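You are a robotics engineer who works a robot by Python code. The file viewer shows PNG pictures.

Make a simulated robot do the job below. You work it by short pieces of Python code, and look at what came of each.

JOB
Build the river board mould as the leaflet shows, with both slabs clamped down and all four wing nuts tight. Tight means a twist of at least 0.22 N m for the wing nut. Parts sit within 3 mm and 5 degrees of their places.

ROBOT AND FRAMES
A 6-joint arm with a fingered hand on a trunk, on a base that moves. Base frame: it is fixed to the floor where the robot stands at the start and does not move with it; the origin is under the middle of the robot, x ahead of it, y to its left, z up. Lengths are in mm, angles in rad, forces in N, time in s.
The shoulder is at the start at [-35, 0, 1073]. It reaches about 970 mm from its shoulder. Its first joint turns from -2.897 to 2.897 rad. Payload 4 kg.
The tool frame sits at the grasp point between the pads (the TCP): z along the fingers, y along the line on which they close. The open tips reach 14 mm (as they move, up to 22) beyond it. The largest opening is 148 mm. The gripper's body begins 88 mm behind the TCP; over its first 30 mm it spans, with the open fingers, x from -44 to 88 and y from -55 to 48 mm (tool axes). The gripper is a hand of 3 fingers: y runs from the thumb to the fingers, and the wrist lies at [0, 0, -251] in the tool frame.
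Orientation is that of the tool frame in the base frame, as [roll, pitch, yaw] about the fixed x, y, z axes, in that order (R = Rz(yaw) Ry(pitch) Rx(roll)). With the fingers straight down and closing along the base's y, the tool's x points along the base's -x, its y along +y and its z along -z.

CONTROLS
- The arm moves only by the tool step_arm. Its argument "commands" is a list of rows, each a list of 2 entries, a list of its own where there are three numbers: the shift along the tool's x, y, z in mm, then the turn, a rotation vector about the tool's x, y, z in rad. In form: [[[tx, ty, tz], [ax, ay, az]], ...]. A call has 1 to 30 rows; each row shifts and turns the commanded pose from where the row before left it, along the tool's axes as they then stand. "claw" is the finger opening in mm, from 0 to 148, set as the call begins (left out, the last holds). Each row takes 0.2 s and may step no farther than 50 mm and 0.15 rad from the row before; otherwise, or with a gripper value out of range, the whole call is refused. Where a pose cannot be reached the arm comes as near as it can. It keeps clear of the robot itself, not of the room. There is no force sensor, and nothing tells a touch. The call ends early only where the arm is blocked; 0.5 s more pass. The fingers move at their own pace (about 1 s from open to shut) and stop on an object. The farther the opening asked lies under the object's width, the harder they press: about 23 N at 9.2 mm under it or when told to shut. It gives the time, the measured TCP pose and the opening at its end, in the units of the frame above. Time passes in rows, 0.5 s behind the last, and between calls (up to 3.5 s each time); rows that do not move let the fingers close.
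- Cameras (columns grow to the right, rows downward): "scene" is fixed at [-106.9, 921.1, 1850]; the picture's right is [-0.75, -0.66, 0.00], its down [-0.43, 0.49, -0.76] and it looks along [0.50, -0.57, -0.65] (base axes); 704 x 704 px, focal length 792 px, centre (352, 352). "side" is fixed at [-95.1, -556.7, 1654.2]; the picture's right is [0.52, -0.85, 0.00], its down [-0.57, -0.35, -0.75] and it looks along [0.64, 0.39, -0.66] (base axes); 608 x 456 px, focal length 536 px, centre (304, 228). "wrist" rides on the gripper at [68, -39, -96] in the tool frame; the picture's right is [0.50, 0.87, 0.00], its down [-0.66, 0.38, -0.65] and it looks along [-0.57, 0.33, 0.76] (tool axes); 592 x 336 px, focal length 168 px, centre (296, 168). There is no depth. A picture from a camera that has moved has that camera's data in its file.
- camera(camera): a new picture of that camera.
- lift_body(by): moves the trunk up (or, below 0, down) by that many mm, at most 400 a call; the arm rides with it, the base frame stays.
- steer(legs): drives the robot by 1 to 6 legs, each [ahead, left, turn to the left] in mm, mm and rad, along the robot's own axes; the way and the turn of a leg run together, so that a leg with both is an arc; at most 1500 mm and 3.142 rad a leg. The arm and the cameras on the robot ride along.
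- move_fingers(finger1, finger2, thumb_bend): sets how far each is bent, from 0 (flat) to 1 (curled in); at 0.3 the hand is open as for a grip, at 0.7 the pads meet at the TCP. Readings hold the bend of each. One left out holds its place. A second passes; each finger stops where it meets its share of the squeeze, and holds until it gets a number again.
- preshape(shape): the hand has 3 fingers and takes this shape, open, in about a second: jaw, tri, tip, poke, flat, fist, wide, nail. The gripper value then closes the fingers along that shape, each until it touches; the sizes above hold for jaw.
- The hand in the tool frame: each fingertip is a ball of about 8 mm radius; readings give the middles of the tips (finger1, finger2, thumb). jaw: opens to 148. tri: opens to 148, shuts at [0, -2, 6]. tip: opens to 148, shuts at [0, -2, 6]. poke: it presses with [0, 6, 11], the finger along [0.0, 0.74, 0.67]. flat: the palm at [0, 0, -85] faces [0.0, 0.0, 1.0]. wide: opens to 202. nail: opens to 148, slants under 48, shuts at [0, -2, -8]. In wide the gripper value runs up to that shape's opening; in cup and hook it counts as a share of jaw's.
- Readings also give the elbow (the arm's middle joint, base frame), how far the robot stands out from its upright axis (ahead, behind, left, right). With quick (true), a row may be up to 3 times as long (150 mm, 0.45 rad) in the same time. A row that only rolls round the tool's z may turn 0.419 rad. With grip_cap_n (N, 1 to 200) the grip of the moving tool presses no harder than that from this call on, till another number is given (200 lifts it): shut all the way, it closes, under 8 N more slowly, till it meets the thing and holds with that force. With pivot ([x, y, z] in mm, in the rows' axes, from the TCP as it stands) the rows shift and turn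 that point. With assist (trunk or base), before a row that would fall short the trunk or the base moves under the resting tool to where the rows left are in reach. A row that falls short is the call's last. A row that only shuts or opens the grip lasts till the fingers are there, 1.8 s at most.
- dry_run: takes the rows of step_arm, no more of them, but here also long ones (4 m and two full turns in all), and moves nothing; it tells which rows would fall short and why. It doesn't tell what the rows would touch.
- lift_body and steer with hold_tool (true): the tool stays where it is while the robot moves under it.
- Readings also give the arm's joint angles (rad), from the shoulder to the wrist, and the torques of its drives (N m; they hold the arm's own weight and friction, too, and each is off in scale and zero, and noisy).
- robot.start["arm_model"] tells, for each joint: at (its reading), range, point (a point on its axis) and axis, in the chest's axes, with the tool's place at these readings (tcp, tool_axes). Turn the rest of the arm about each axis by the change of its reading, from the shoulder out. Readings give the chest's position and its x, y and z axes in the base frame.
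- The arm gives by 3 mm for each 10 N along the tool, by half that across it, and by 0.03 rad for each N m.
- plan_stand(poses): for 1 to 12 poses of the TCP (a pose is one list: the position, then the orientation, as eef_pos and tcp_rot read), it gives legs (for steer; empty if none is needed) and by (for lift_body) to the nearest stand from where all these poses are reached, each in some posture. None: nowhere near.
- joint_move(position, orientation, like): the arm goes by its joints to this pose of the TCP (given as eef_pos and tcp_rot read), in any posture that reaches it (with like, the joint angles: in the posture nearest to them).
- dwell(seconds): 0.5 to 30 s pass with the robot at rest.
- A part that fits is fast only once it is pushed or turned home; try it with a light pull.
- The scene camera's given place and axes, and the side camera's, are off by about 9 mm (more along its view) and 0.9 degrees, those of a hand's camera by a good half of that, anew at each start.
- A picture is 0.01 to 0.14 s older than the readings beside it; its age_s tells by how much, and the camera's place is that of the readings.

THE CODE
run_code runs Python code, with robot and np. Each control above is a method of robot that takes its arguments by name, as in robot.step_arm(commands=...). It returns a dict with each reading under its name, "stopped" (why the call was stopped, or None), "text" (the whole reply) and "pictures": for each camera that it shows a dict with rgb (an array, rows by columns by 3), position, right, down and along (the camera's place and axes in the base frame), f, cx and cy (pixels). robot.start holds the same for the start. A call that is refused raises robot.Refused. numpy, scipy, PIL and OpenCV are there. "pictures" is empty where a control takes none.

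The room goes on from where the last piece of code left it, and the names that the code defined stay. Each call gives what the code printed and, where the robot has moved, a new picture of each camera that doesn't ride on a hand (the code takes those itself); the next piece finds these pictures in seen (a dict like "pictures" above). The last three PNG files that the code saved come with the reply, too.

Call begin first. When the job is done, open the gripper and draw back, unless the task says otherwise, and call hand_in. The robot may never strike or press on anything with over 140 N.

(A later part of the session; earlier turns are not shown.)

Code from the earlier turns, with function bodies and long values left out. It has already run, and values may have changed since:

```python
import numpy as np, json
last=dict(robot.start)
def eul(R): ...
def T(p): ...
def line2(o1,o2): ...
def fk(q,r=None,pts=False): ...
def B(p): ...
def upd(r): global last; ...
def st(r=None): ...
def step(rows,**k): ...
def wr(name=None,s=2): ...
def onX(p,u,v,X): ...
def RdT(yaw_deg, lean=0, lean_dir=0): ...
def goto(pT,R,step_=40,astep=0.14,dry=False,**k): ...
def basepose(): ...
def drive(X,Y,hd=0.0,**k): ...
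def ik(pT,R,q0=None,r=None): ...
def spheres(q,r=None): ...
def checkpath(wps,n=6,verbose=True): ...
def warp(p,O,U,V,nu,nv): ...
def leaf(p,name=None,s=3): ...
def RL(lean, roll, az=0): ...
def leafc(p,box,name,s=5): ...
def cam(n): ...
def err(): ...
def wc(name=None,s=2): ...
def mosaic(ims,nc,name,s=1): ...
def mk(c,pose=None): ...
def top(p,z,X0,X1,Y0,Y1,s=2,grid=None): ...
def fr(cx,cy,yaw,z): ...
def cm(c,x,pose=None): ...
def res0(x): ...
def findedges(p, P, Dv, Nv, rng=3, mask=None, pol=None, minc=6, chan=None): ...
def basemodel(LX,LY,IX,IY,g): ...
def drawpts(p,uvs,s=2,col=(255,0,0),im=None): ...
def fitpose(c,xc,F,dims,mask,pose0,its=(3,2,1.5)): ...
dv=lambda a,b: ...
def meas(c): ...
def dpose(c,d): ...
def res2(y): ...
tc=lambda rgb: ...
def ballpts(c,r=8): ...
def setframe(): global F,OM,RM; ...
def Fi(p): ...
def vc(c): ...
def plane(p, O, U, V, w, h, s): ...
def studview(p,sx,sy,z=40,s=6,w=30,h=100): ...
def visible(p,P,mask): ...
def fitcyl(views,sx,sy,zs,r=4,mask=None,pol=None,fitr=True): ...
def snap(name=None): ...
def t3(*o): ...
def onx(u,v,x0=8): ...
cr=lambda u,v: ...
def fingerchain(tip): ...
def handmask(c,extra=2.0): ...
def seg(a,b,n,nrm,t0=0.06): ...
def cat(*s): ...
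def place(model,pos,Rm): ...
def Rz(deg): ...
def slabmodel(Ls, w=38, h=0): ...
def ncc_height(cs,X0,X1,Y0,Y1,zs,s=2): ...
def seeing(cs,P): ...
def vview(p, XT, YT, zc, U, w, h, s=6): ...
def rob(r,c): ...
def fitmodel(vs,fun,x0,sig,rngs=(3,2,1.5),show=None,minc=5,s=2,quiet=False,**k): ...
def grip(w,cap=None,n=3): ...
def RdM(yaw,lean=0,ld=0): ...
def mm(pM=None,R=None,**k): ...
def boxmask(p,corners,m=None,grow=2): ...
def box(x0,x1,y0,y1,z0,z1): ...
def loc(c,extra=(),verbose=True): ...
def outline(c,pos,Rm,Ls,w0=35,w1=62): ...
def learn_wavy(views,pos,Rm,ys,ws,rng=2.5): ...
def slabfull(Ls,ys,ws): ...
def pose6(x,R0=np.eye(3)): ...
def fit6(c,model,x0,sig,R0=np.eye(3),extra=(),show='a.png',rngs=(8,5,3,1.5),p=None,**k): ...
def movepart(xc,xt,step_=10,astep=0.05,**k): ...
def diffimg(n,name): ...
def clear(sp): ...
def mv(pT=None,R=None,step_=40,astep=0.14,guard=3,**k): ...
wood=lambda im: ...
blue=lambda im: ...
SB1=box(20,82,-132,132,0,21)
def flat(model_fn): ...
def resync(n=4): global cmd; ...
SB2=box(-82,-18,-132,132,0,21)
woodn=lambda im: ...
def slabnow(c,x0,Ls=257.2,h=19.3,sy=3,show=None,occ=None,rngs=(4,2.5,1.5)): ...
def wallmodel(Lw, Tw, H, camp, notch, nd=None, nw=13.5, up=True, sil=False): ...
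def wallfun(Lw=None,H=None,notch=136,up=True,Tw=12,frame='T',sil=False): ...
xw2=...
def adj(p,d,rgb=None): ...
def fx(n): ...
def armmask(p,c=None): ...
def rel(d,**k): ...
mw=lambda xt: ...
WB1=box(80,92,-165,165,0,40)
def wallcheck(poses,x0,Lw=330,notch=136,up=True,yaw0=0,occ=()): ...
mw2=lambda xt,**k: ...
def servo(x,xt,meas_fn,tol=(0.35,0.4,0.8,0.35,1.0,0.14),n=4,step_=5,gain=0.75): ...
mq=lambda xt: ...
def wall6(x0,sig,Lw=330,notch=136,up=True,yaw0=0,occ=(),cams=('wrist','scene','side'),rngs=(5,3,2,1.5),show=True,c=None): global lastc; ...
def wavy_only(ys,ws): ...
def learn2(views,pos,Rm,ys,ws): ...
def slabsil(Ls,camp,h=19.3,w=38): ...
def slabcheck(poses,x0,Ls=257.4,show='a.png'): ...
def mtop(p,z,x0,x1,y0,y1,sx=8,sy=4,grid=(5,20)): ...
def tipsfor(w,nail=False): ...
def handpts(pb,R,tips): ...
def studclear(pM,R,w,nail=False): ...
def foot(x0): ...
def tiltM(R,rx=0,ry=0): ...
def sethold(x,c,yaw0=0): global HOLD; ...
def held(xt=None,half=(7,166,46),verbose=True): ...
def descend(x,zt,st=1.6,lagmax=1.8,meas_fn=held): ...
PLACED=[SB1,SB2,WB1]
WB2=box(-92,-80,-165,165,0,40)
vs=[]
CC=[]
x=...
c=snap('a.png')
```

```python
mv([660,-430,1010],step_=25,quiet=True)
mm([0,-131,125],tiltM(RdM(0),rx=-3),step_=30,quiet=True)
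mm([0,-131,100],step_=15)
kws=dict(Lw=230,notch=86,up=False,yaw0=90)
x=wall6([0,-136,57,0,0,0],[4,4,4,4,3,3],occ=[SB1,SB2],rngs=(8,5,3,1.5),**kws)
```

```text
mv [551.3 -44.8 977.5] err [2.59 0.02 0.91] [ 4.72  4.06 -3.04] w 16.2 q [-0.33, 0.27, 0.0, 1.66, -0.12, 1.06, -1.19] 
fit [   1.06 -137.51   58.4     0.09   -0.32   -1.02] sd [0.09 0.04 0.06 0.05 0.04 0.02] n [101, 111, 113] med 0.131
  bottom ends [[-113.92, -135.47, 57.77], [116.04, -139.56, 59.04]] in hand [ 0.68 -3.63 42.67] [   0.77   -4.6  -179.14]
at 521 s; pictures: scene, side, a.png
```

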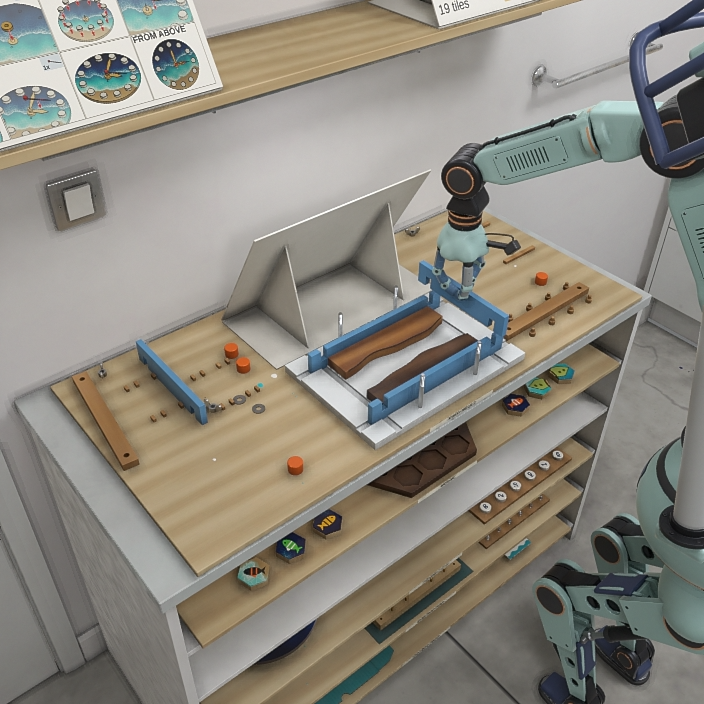

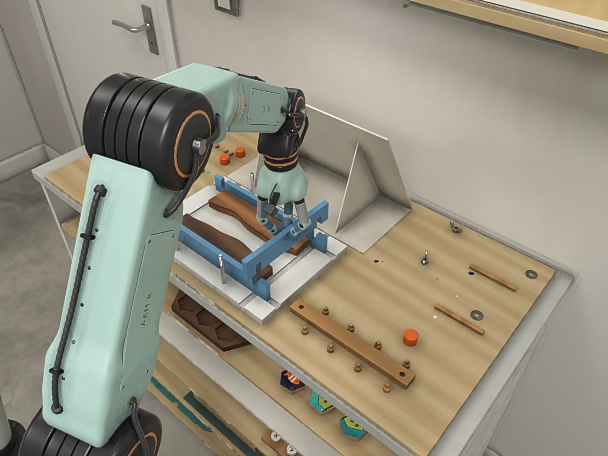

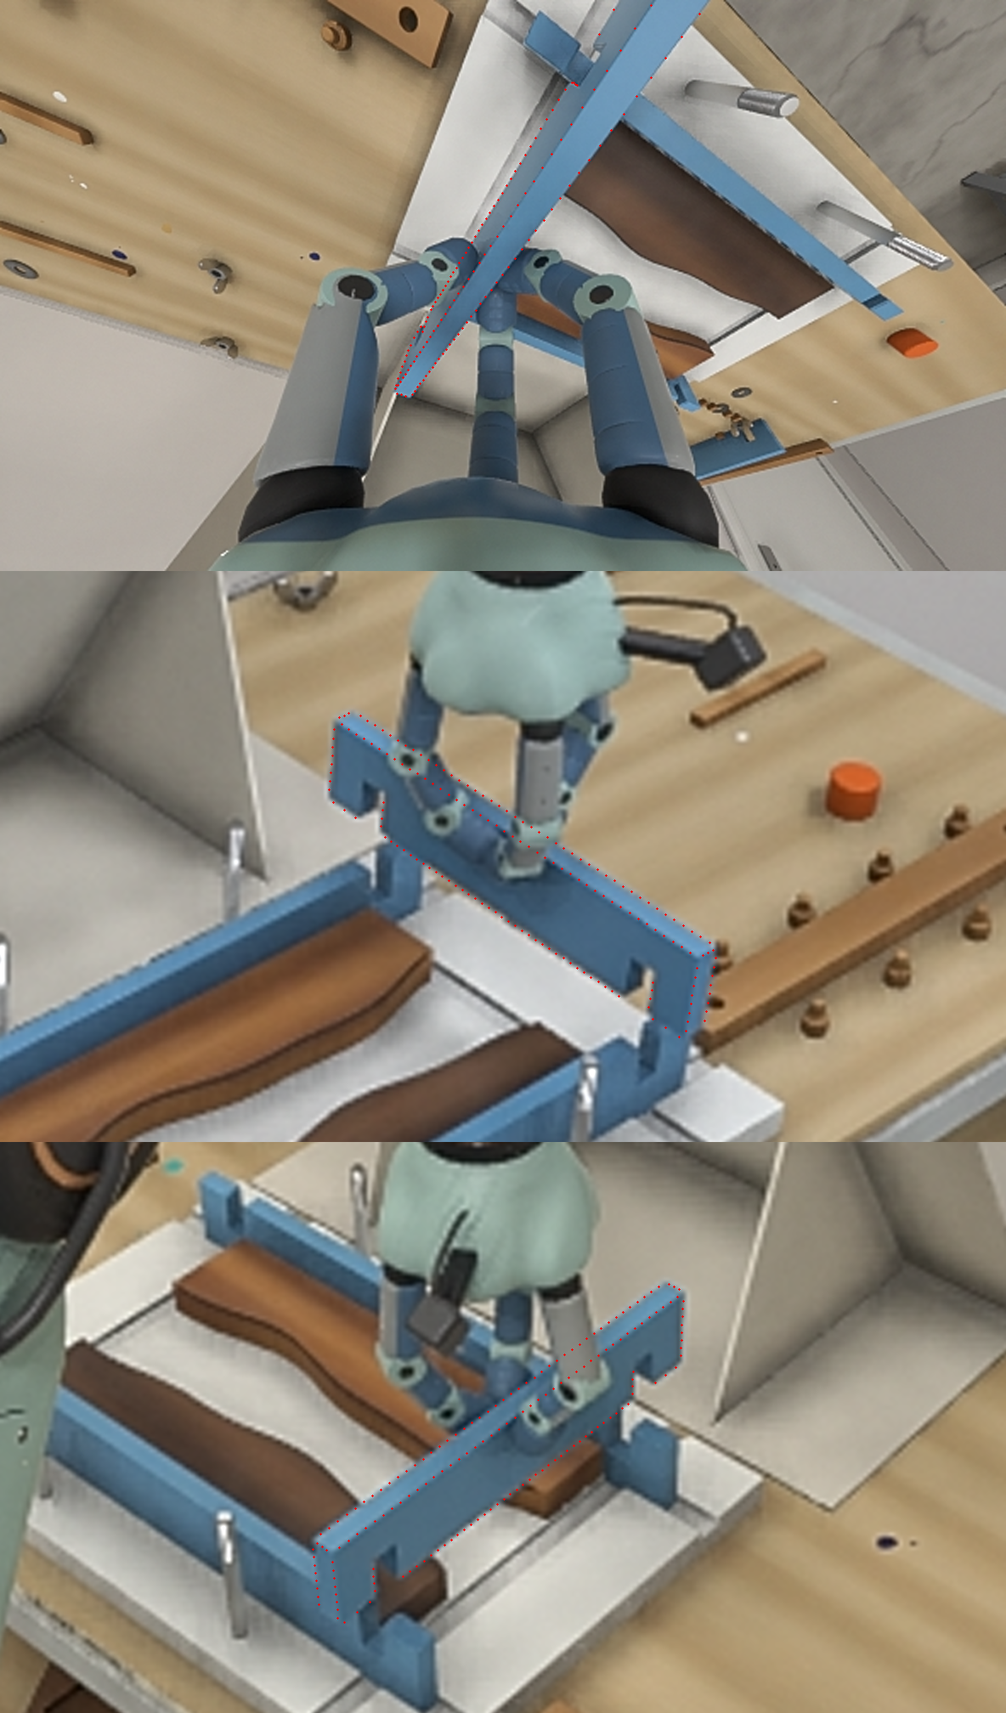

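```python
sethold(x,lastc,90)
hs=lambda xt=None: held(xt,half=(7,116,46))
xh=servo(x,[0,-135.9,50,0,0,0],hs,n=3)
x=wall6(xh,[1.5,1.5,1.5,1,1,1],occ=[SB1,SB2],rngs=(3,2,1.5),show=False,**kws)
sethold((x+xh)/2,lastc,90)
xh=servo(hs(),[0,-135.9,44,0,0,0],hs,n=4)
x=wall6(xh,[1.5,1.5,1.5,1,1,1],occ=[SB1,SB2],rngs=(3,2,1.5),**kws)
```

```text
held [  -0.53 -135.5    50.71   -0.17   -0.62    0.24] lag z 1.53 vis-read [-0.0, 0.4, 0.3] tq -20.62 -9.84
held [   0.22 -136.06   50.13   -0.17   -0.59    0.22] lag z 1.47 vis-read [0.7, 0.4, -0.1] tq -19.92 -9.94
held [  -0.02 -135.88   49.57   -0.16   -0.62   -0.27] lag z 0.92 vis-read [0.1, 0.6, 0.2] tq -19.38 -10.51
fit [   0.06 -135.81   49.39   -0.15   -0.53   -0.23] sd [0.1  0.04 0.06 0.05 0.04 0.02] n [100, 112, 113] med 0.136
  bottom ends [[-114.94, -135.35, 48.33], [115.05, -136.28, 50.45]] in hand [ 0.61 -3.56 42.84] [   0.62   -4.62 -179.18]
held [   0.02 -135.85   49.48   -0.15   -0.58   -0.25] lag z 0.92 vis-read [0.1, 0.6, 0.2] tq -19.38 -10.51
held [   0.12 -135.79   44.63   -0.23   -0.56    0.28] lag z 1.54 vis-read [0.6, 0.1, 0.0] tq -19.79 -10.46
held [  -0.01 -135.77   44.15   -0.2    -0.57   -0.22] lag z 1.54 vis-read [0.1, -0.4, 0.1] tq -19.78 -10.44
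held [  -0.57 -136.52   43.6    -0.19   -0.54   -0.25] lag z 0.99 vis-read [-0.3, 0.4, 0.5] tq -20.17 -10.06
held [   0.15 -135.85   43.85   -0.19   -0.57    0.26] lag z 1.24 vis-read [-0.1, -0.2, 1.1] tq -20.28 -10.41
fit [   0.22 -135.77   43.12   -0.34   -0.54    0.25] sd [0.09 0.04 0.06 0.05 0.04 0.02] n [100, 111, 116] med 0.14
  bottom ends [[-114.78, -136.28, 42.03], [115.21, -135.26, 44.2]] in hand [ 0.58 -3.47 43.5 ] [   0.64   -4.38 -179.15]
at 525 s; pictures: scene, side, a.png
```

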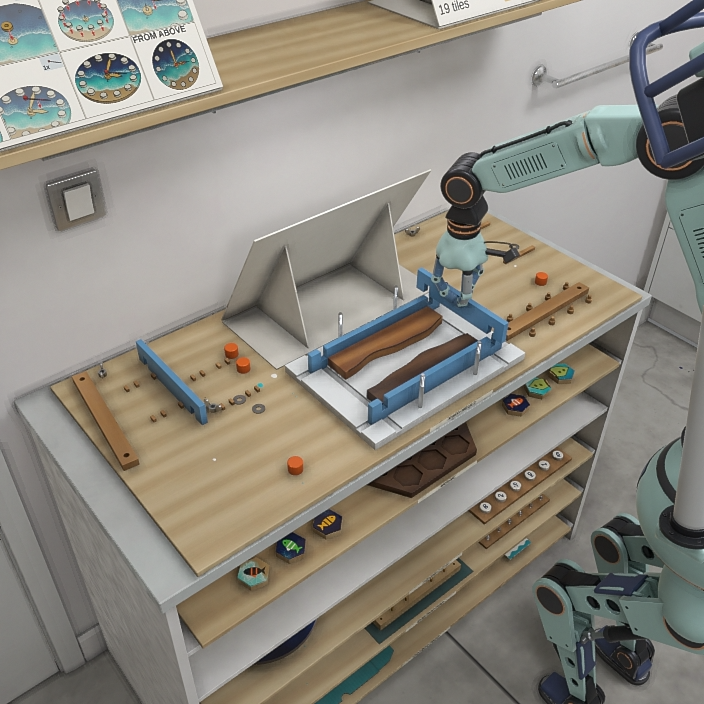

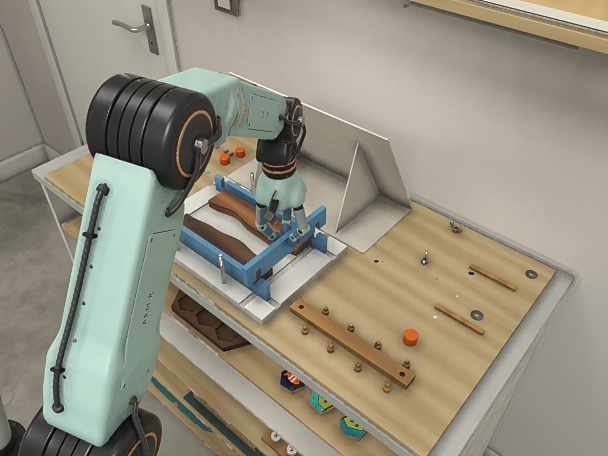

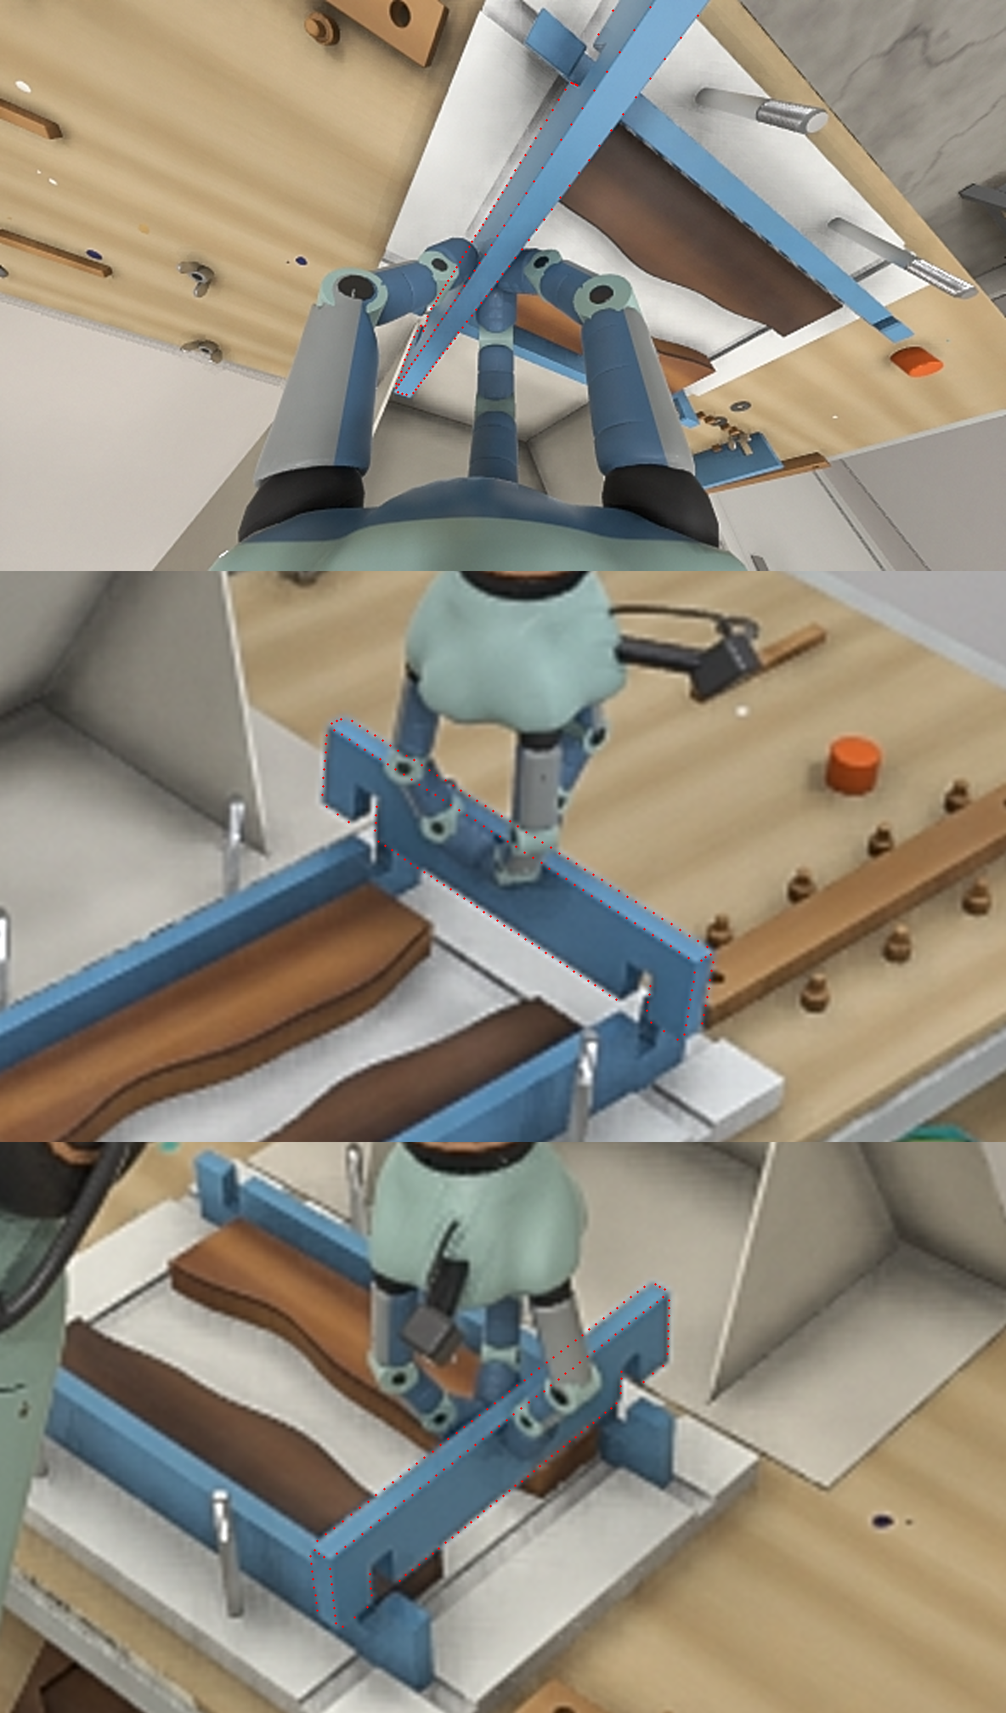

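```python
xh=hs()
movepart(xh,[0,-135.9,33,0,0,0.1],step_=4,quiet=True);xh=hs()
movepart(xh,[0,-135.9,23,xh[3],xh[4],xh[5]],step_=4,quiet=True);xh=hs()
xh=servo(xh,[0,-135.9,22,0,0,0],hs,tol=(0.4,0.4,0.9,0.5,0.5,0.3),n=2)
x=wall6(xh,[1,1,1,.5,.5,.5],occ=[SB1,SB2,WB1,WB2],rngs=(3,2,1.5),**kws)
```

```text
held [   0.15 -135.85   43.85   -0.19   -0.57    0.26] lag z 1.24 vis-read [-0.1, -0.2, 1.1] tq -20.28 -10.41
held [   0.16 -135.52   33.01    0.2    -0.18    0.24] lag z 1.27 vis-read [-0.4, 0.1, 0.0] tq -19.18 -9.95
held [  -0.21 -135.19   22.85    0.24   -0.11    0.22] lag z 1.12 vis-read [-0.4, 0.2, -0.1] tq -20.85 -9.95
held [  -0.77 -135.86   22.92    0.18   -0.15    0.26] lag z 1.82 vis-read [0.1, 0.3, -0.4] tq -20.99 -9.67
held [   0.65 -135.62   22.9     0.13   -0.14    0.27] lag z 2.49 vis-read [0.8, 0.4, -0.2] tq -20.35 -10.31
fit [   0.6  -135.81   22.12   -0.01   -0.33    0.01] sd [0.14 0.04 0.06 0.06 0.05 0.02] n [72, 56, 76] med 0.105
  bottom ends [[-114.4, -135.84, 21.45], [115.6, -135.79, 22.8]] in hand [ 0.64 -3.66 43.17] [   1.04   -4.28 -178.91]
at 528 s; pictures: scene, side, a.png
```

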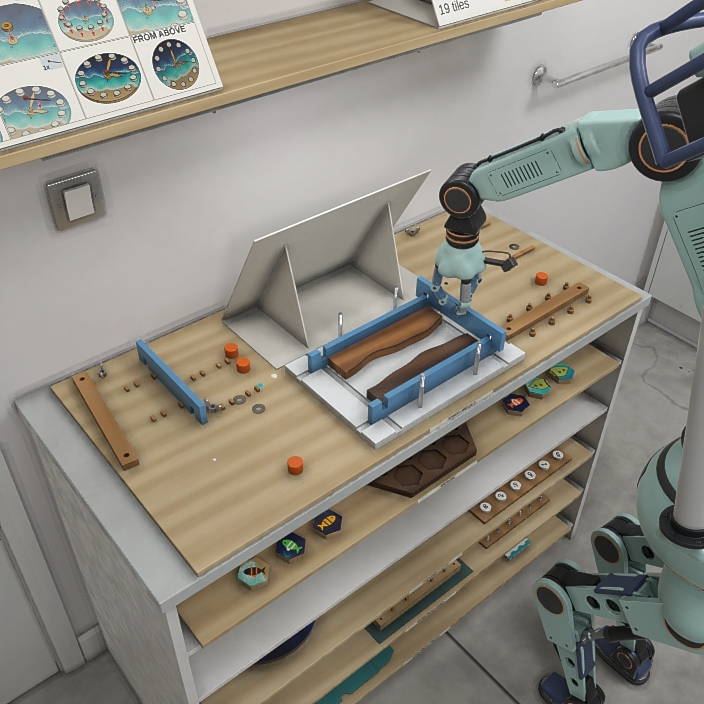

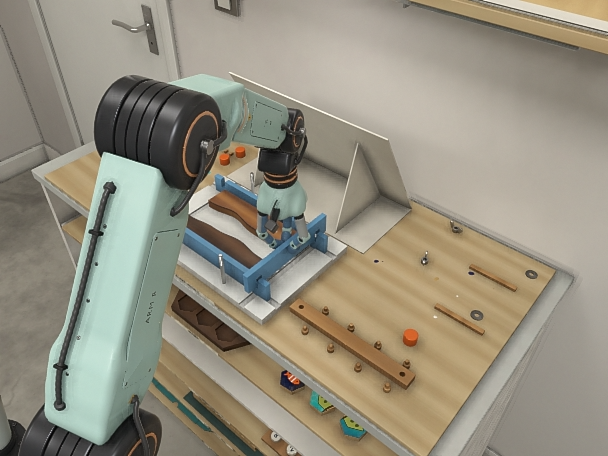

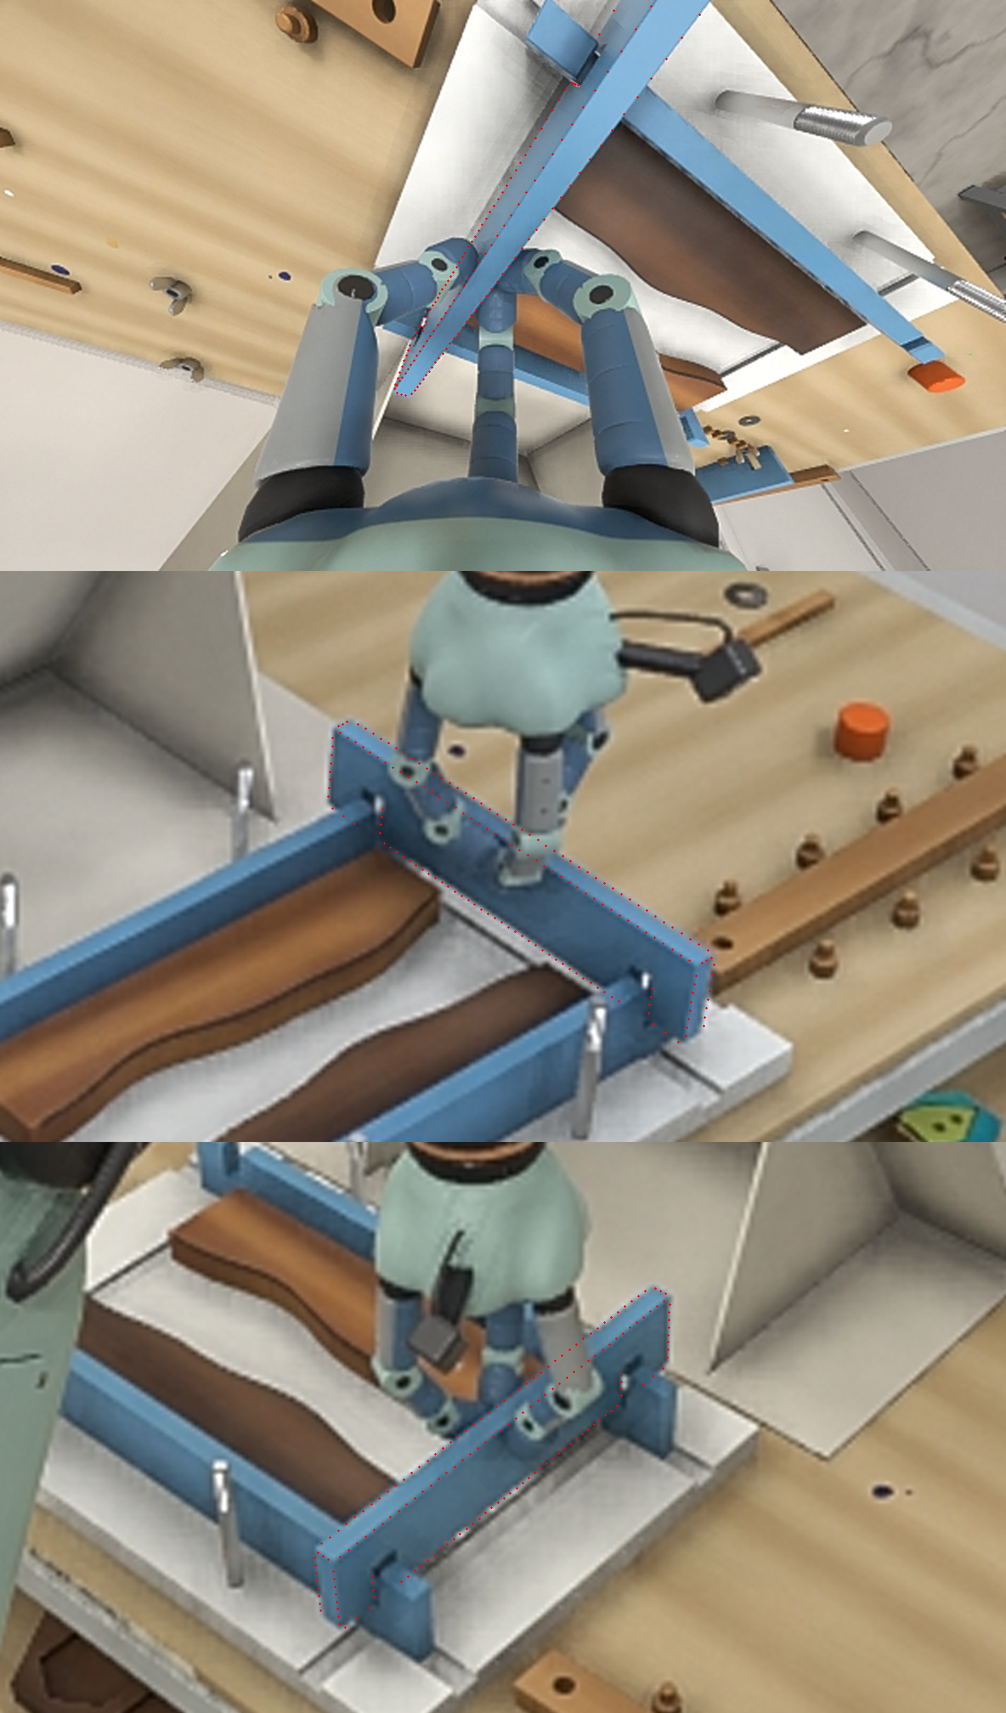

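```python
def descend2(x,xy,zt,meas_fn,st=2.0,lagmax=2.2,g=0.4,nmax=22):
    zc=None
    for i in range(nmax):
        e=np.clip((np.array(xy)-x[:2])*g,-.5,.5)
        z0=x[2];rel([e[0],e[1],-st],step_=3);x=meas_fn()
        zc=z0-st if zc is None else min(zc,z0+0.3)-st if False else (zc-st if zc is not None else z0-st)
        if x[2]-zc>lagmax or x[2]<zt: break
    return x
xh=descend2(xh,[0,-135.9],2.5,hs)
x=wall6(xh,[1,1,1,.5,.5,.5],occ=[SB1,SB2,WB1,WB2],rngs=(3,2,1.5),show=False,**kws)
```

```text
held [   0.15 -136.47   20.31    0.17   -0.15    0.27] lag z 1.9 vis-read [0.4, 0.3, -0.6] tq -20.21 -9.53
held [   0.14 -136.43   18.      0.13   -0.15    0.28] lag z 1.59 vis-read [-0.1, 0.8, -0.2] tq -20.14 -9.68
held [   0.04 -136.5    15.79    0.14   -0.1     0.27] lag z 1.38 vis-read [-0.1, 0.5, 0.4] tq -20.12 -9.85
held [   0.11 -136.44   14.51    0.12   -0.14    0.28] lag z 2.09 vis-read [0.1, 0.1, 0.0] tq -19.88 -9.69
held [   0.38 -135.9    11.77    0.11   -0.13    0.27] lag z 1.35 vis-read [-0.5, 0.3, 0.4] tq -21.0 -9.49
held [  -0.02 -135.74    9.14    0.16   -0.15    0.27] lag z 0.73 vis-read [-0.5, 0.7, 0.3] tq -20.01 -10.58
held [   0.22 -135.72    6.96    0.17   -0.12    0.26] lag z 0.54 vis-read [0.2, -0.1, 0.9] tq -20.01 -9.65
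held [   0.26 -135.73    5.44    0.18   -0.12    0.27] lag z 1.03 vis-read [-0.6, 0.0, 0.3] tq -20.86 -9.8
held [   0.26 -135.75    3.68    0.19   -0.13    0.27] lag z 1.27 vis-read [-0.2, 0.3, 0.4] tq -20.38 -9.65
held [   0.26 -135.74    1.42    0.16   -0.11    0.27] lag z 1.01 vis-read [-0.4, 0.6, 0.4] tq -20.49 -9.64
fit [   1.38 -135.87    0.99   -0.13   -0.17   -0.03] sd [0.14 0.05 0.08 0.06 0.06 0.03] n [59, 44, 67] med 0.141
  bottom ends [[-113.62, -135.81, 0.65], [116.38, -135.92, 1.33]] in hand [-0.47 -3.72 43.19] [   0.77   -4.16 -178.87]
at 534 s; pictures: scene, side
```

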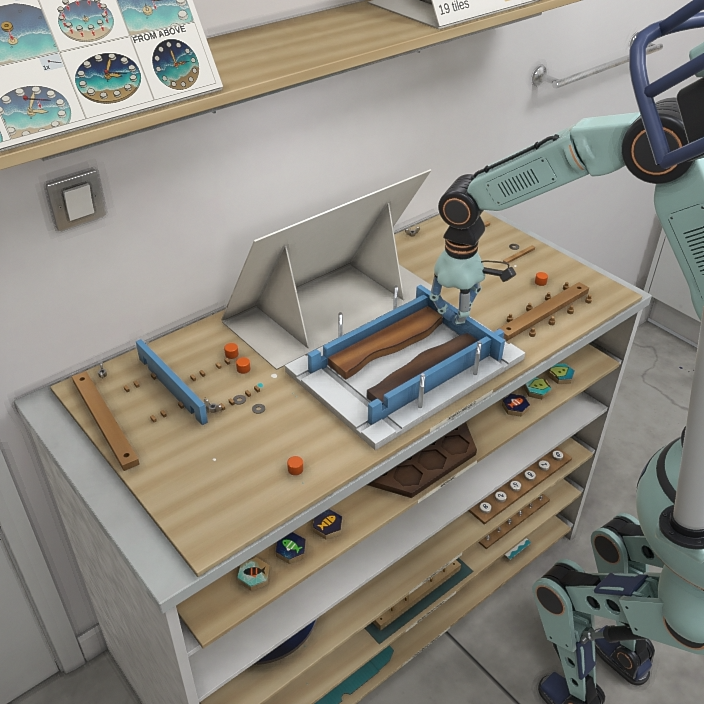

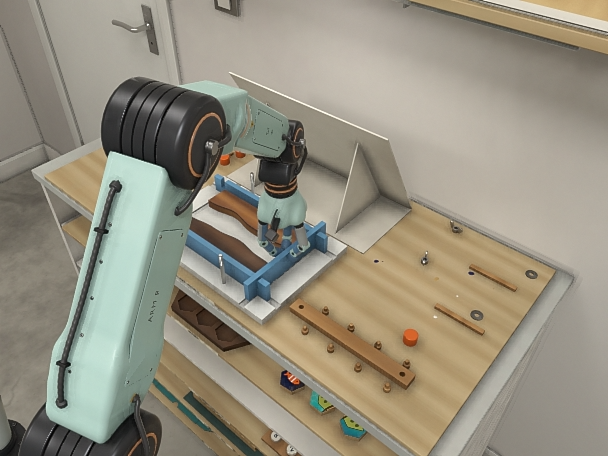

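```python
xh=descend2(xh,[0,-135.95],-6,hs,st=1.6,lagmax=1.6,nmax=6)
x=wall6(xh,[1,1,1,.5,.5,.5],occ=[SB1,SB2,WB1,WB2],rngs=(3,2,1.5),**kws)
```

```text
held [  -0.17 -136.41    0.18    0.14   -0.14    0.28] lag z 1.36 vis-read [-0.6, 0.3, 0.6] tq -20.44 -9.62
held [  -0.04 -136.16   -1.8     0.17   -0.14    0.27] lag z 0.99 vis-read [0.3, -0.4, 0.0] tq -20.18 -9.16
held [  -0.6  -135.58   -3.13    0.17   -0.17    0.28] lag z 1.26 vis-read [0.6, 0.5, 0.4] tq -20.49 -9.54
held [   0.25 -136.13   -4.45    0.19   -0.16    0.29] lag z 1.54 vis-read [-0.3, 0.1, 0.5] tq -20.4 -9.18
held [   0.4  -135.72   -4.79    0.17   -0.19    0.26] lag z 2.79 vis-read [-0.2, 0.1, 0.5] tq -17.95 -8.59
fit [   1.32 -135.62   -5.09    0.07    0.16    0.03] sd [0.14 0.22 0.09 0.28 0.07 0.03] n [37, 37, 35] med 0.113
  bottom ends [[-113.68, -135.69, -4.77], [116.32, -135.55, -5.41]] in hand [-0.27 -3.5  43.03] [   0.14   -4.46 -178.95]
at 537 s; pictures: scene, side, a.png
```

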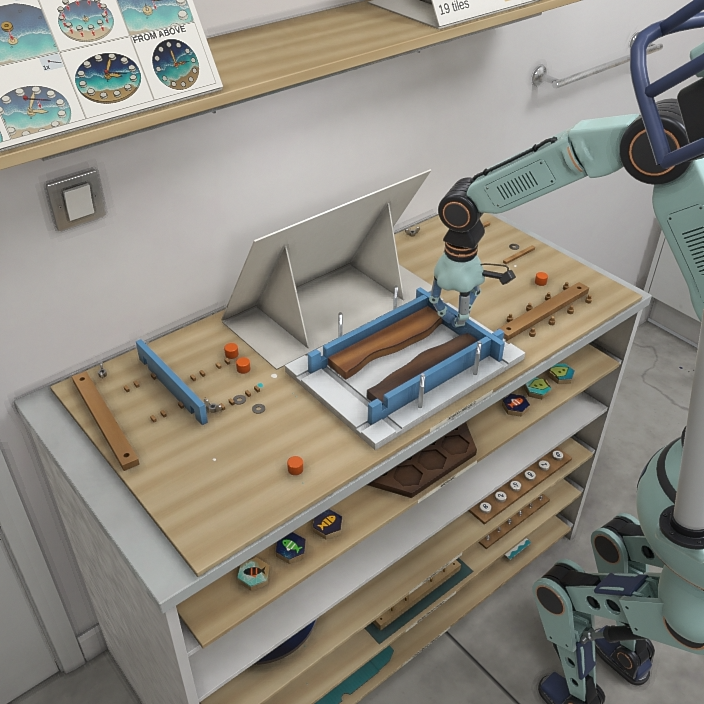

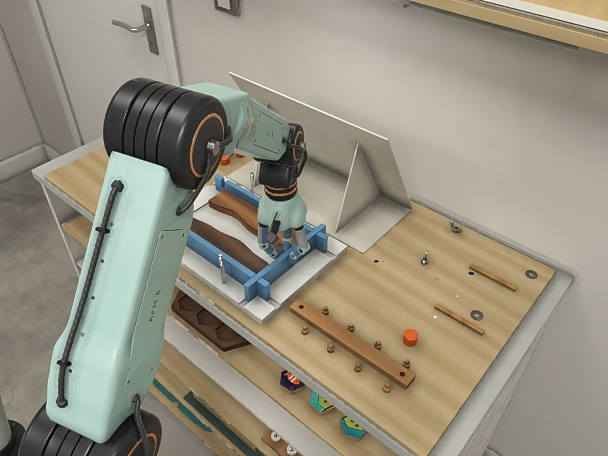

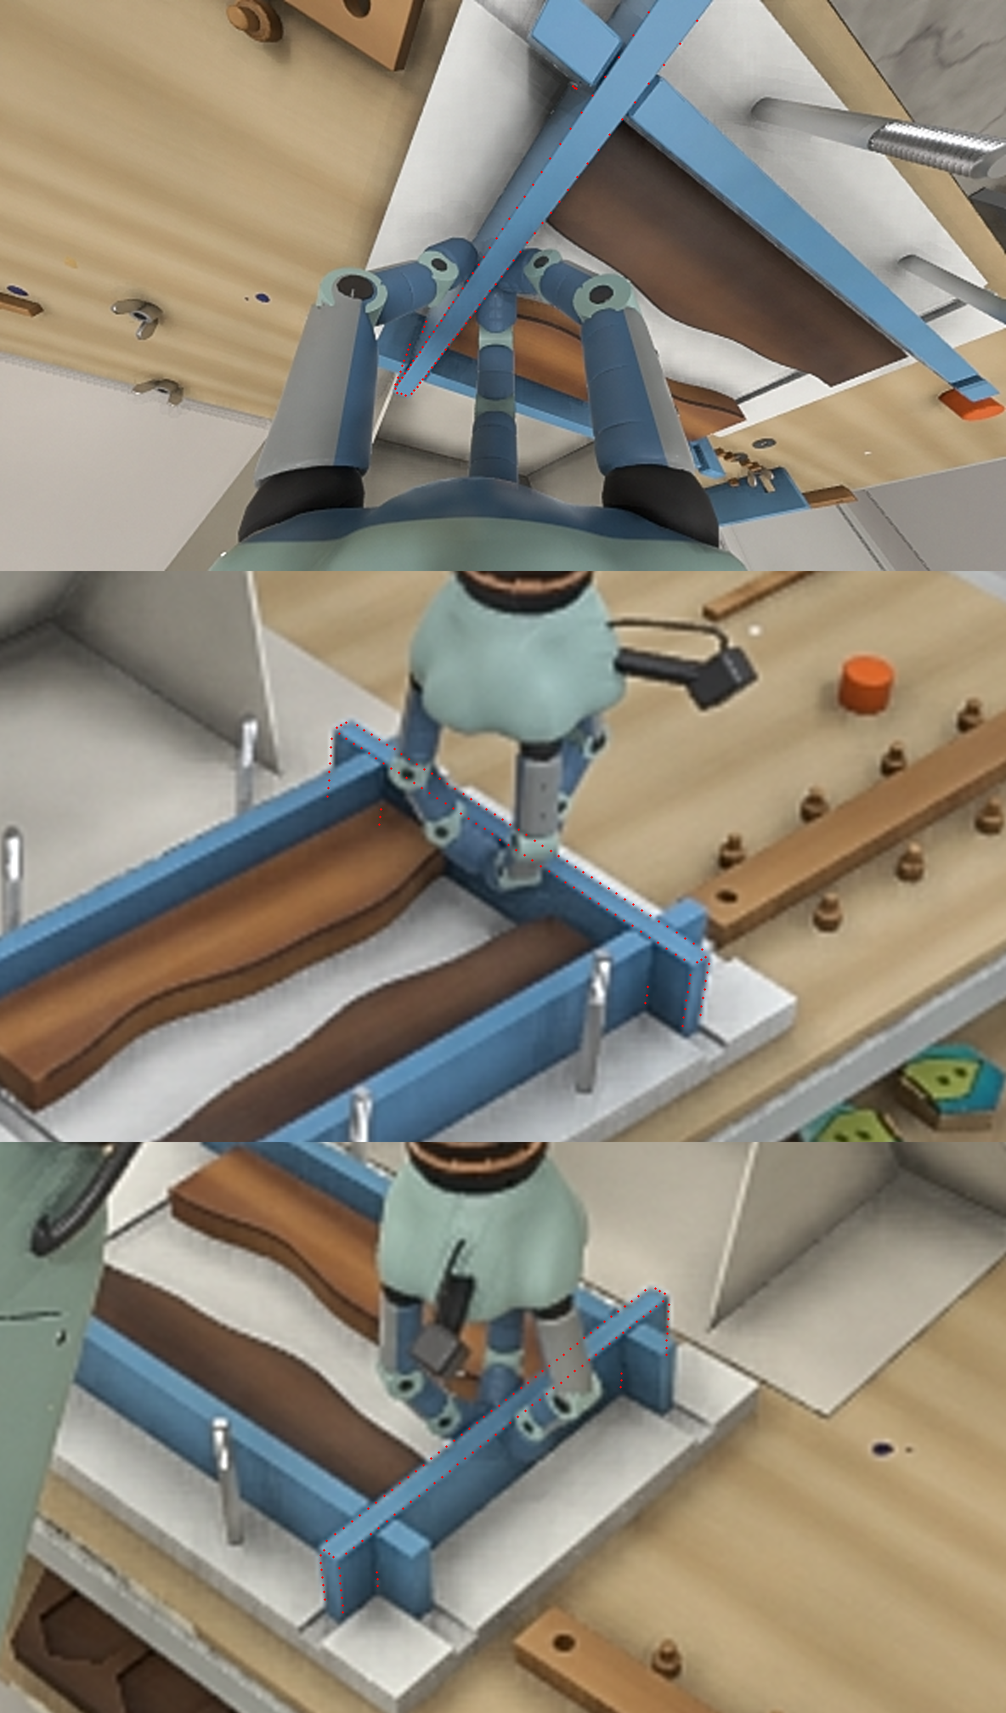

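```python
rel([0,0,1.5]); grip(24); grip(46); rel([0,0,50])
WB3=box(-115,115,-142,-130,0,40);PLACED.append(WB3)
mm([-40,-150,180],RdM(0),quiet=True)
drive(108,400); resync()
print(T(last['chest position']))
mv([640,440,1010],RdT(0));c=snap('a.png')
```

```text
grip 21.9 [[8.7, 8.4, 2.7], [-11.5, 6.0, 3.3], [-0.1, -19.7, 6.3]] 
grip 46.4 [[26.8, 14.8, 6.2], [-25.9, 15.7, 5.9], [0.7, -31.1, 6.1]] 
base [108.179, 417.819, 0.002] None
t 546.6 T [ 516.6  542.6 1058.1] z-axis [-0.002, -0.0, -1.0] yaw 0.6 w 46.4 q [-0.305, 0.075, 0.0, 1.698, -0.059, 1.199, -1.257] stopped None
resync [-2.09 -2.37  1.26 -0.06 -0.05  1.5 ] [0.9  0.63 0.63 3.15 2.32 1.75]
[  39.95  413.22 1053.6 ]
mv [ 640.  440. 1010.] err [ 2.03  3.38 -0.8 ] [ 1.59 -1.   -0.81] w 46.4 q [-0.05, 0.39, 0.0, 1.35, -0.01, 1.22, -1.52]
at 553 s; pictures: scene, side, a.png
```

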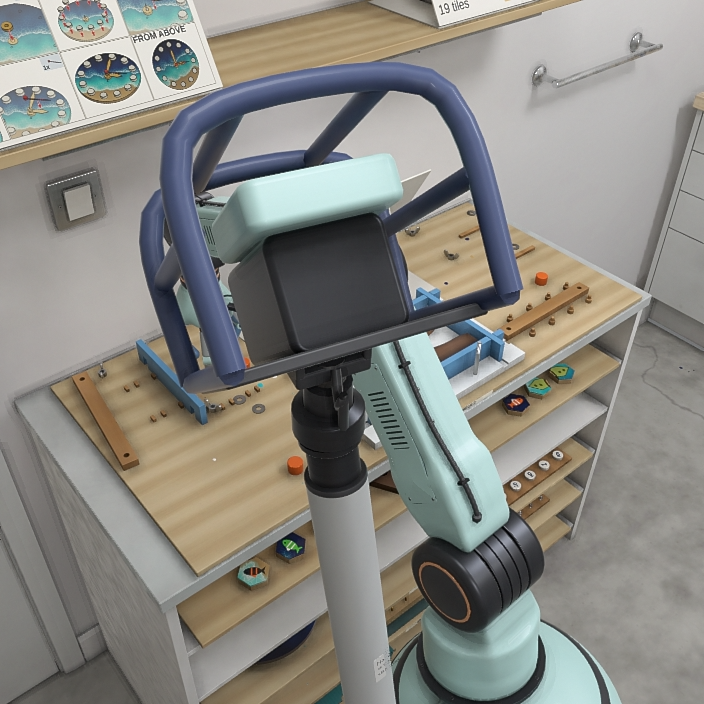

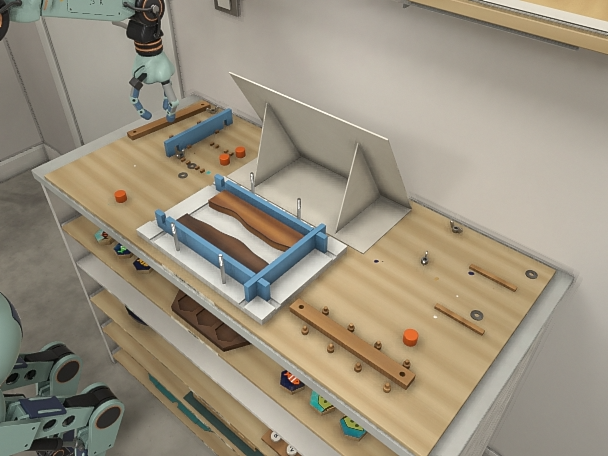

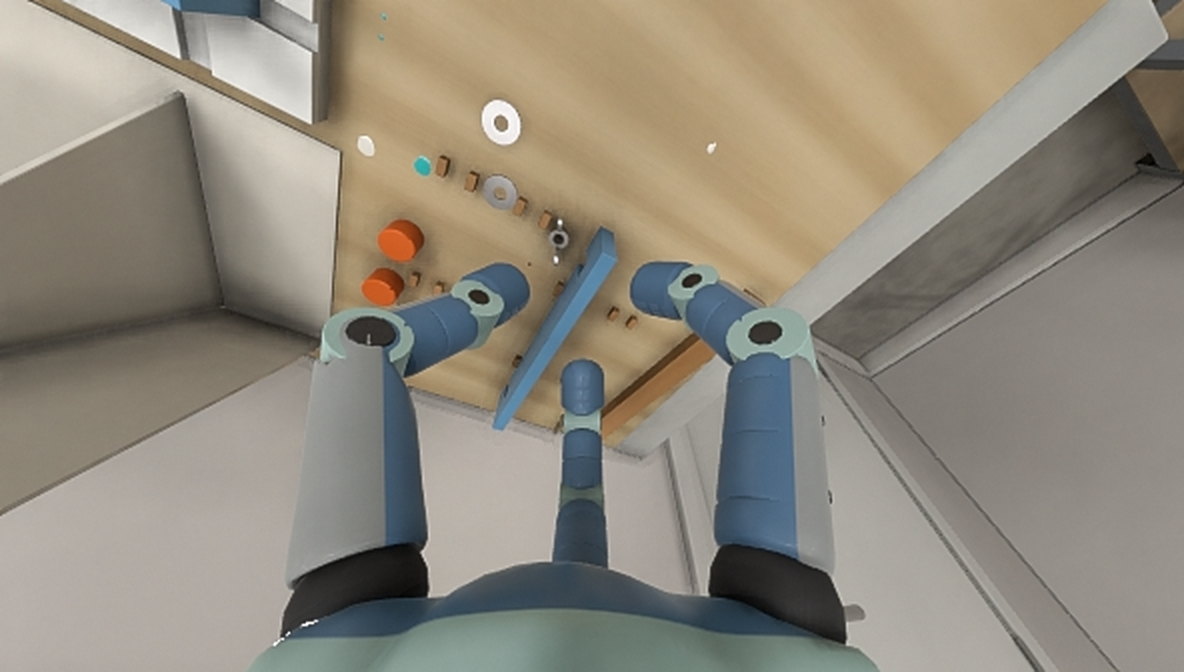

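```python
for p_ in ([768,467,903],[768,467,960],[780,332,880],[770,600,880]):
    q,e=ik(p_,RdT(0));print(p_,round(e,1),np.round(q,2))
SV=[]
for pos,yaw in (([700,430,975],-20),([700,450,975],-90),([700,470,975],-150),([690,470,975],-210)):
    mv(pos,RdT(yaw),quiet=True,claw=148);c=snap();SV.append(c)
mosaic([c['rgb'] for c in SV],2,'a.png',1.3)
mosaic([top(vc(c),860,600,930,280,680,s=1.6,grid=50) for c in SV],2,'b.png')
```

```text
[768, 467, 903] 0.0 [-0.07  0.94  0.    0.63 -0.01  1.39 -1.49]
[768, 467, 960] 0.0 [-0.07  0.95  0.    0.45 -0.01  1.57 -1.49]
[780, 332, 880] 0.0 [ 0.12  1.07  0.    0.43  0.02  1.46 -1.69]
[770, 600, 880] 4.1 [-0.26  1.18  0.    0.21 -0.05  1.57 -1.31]
at 561 s; pictures: scene, side, a.png, b.png
```

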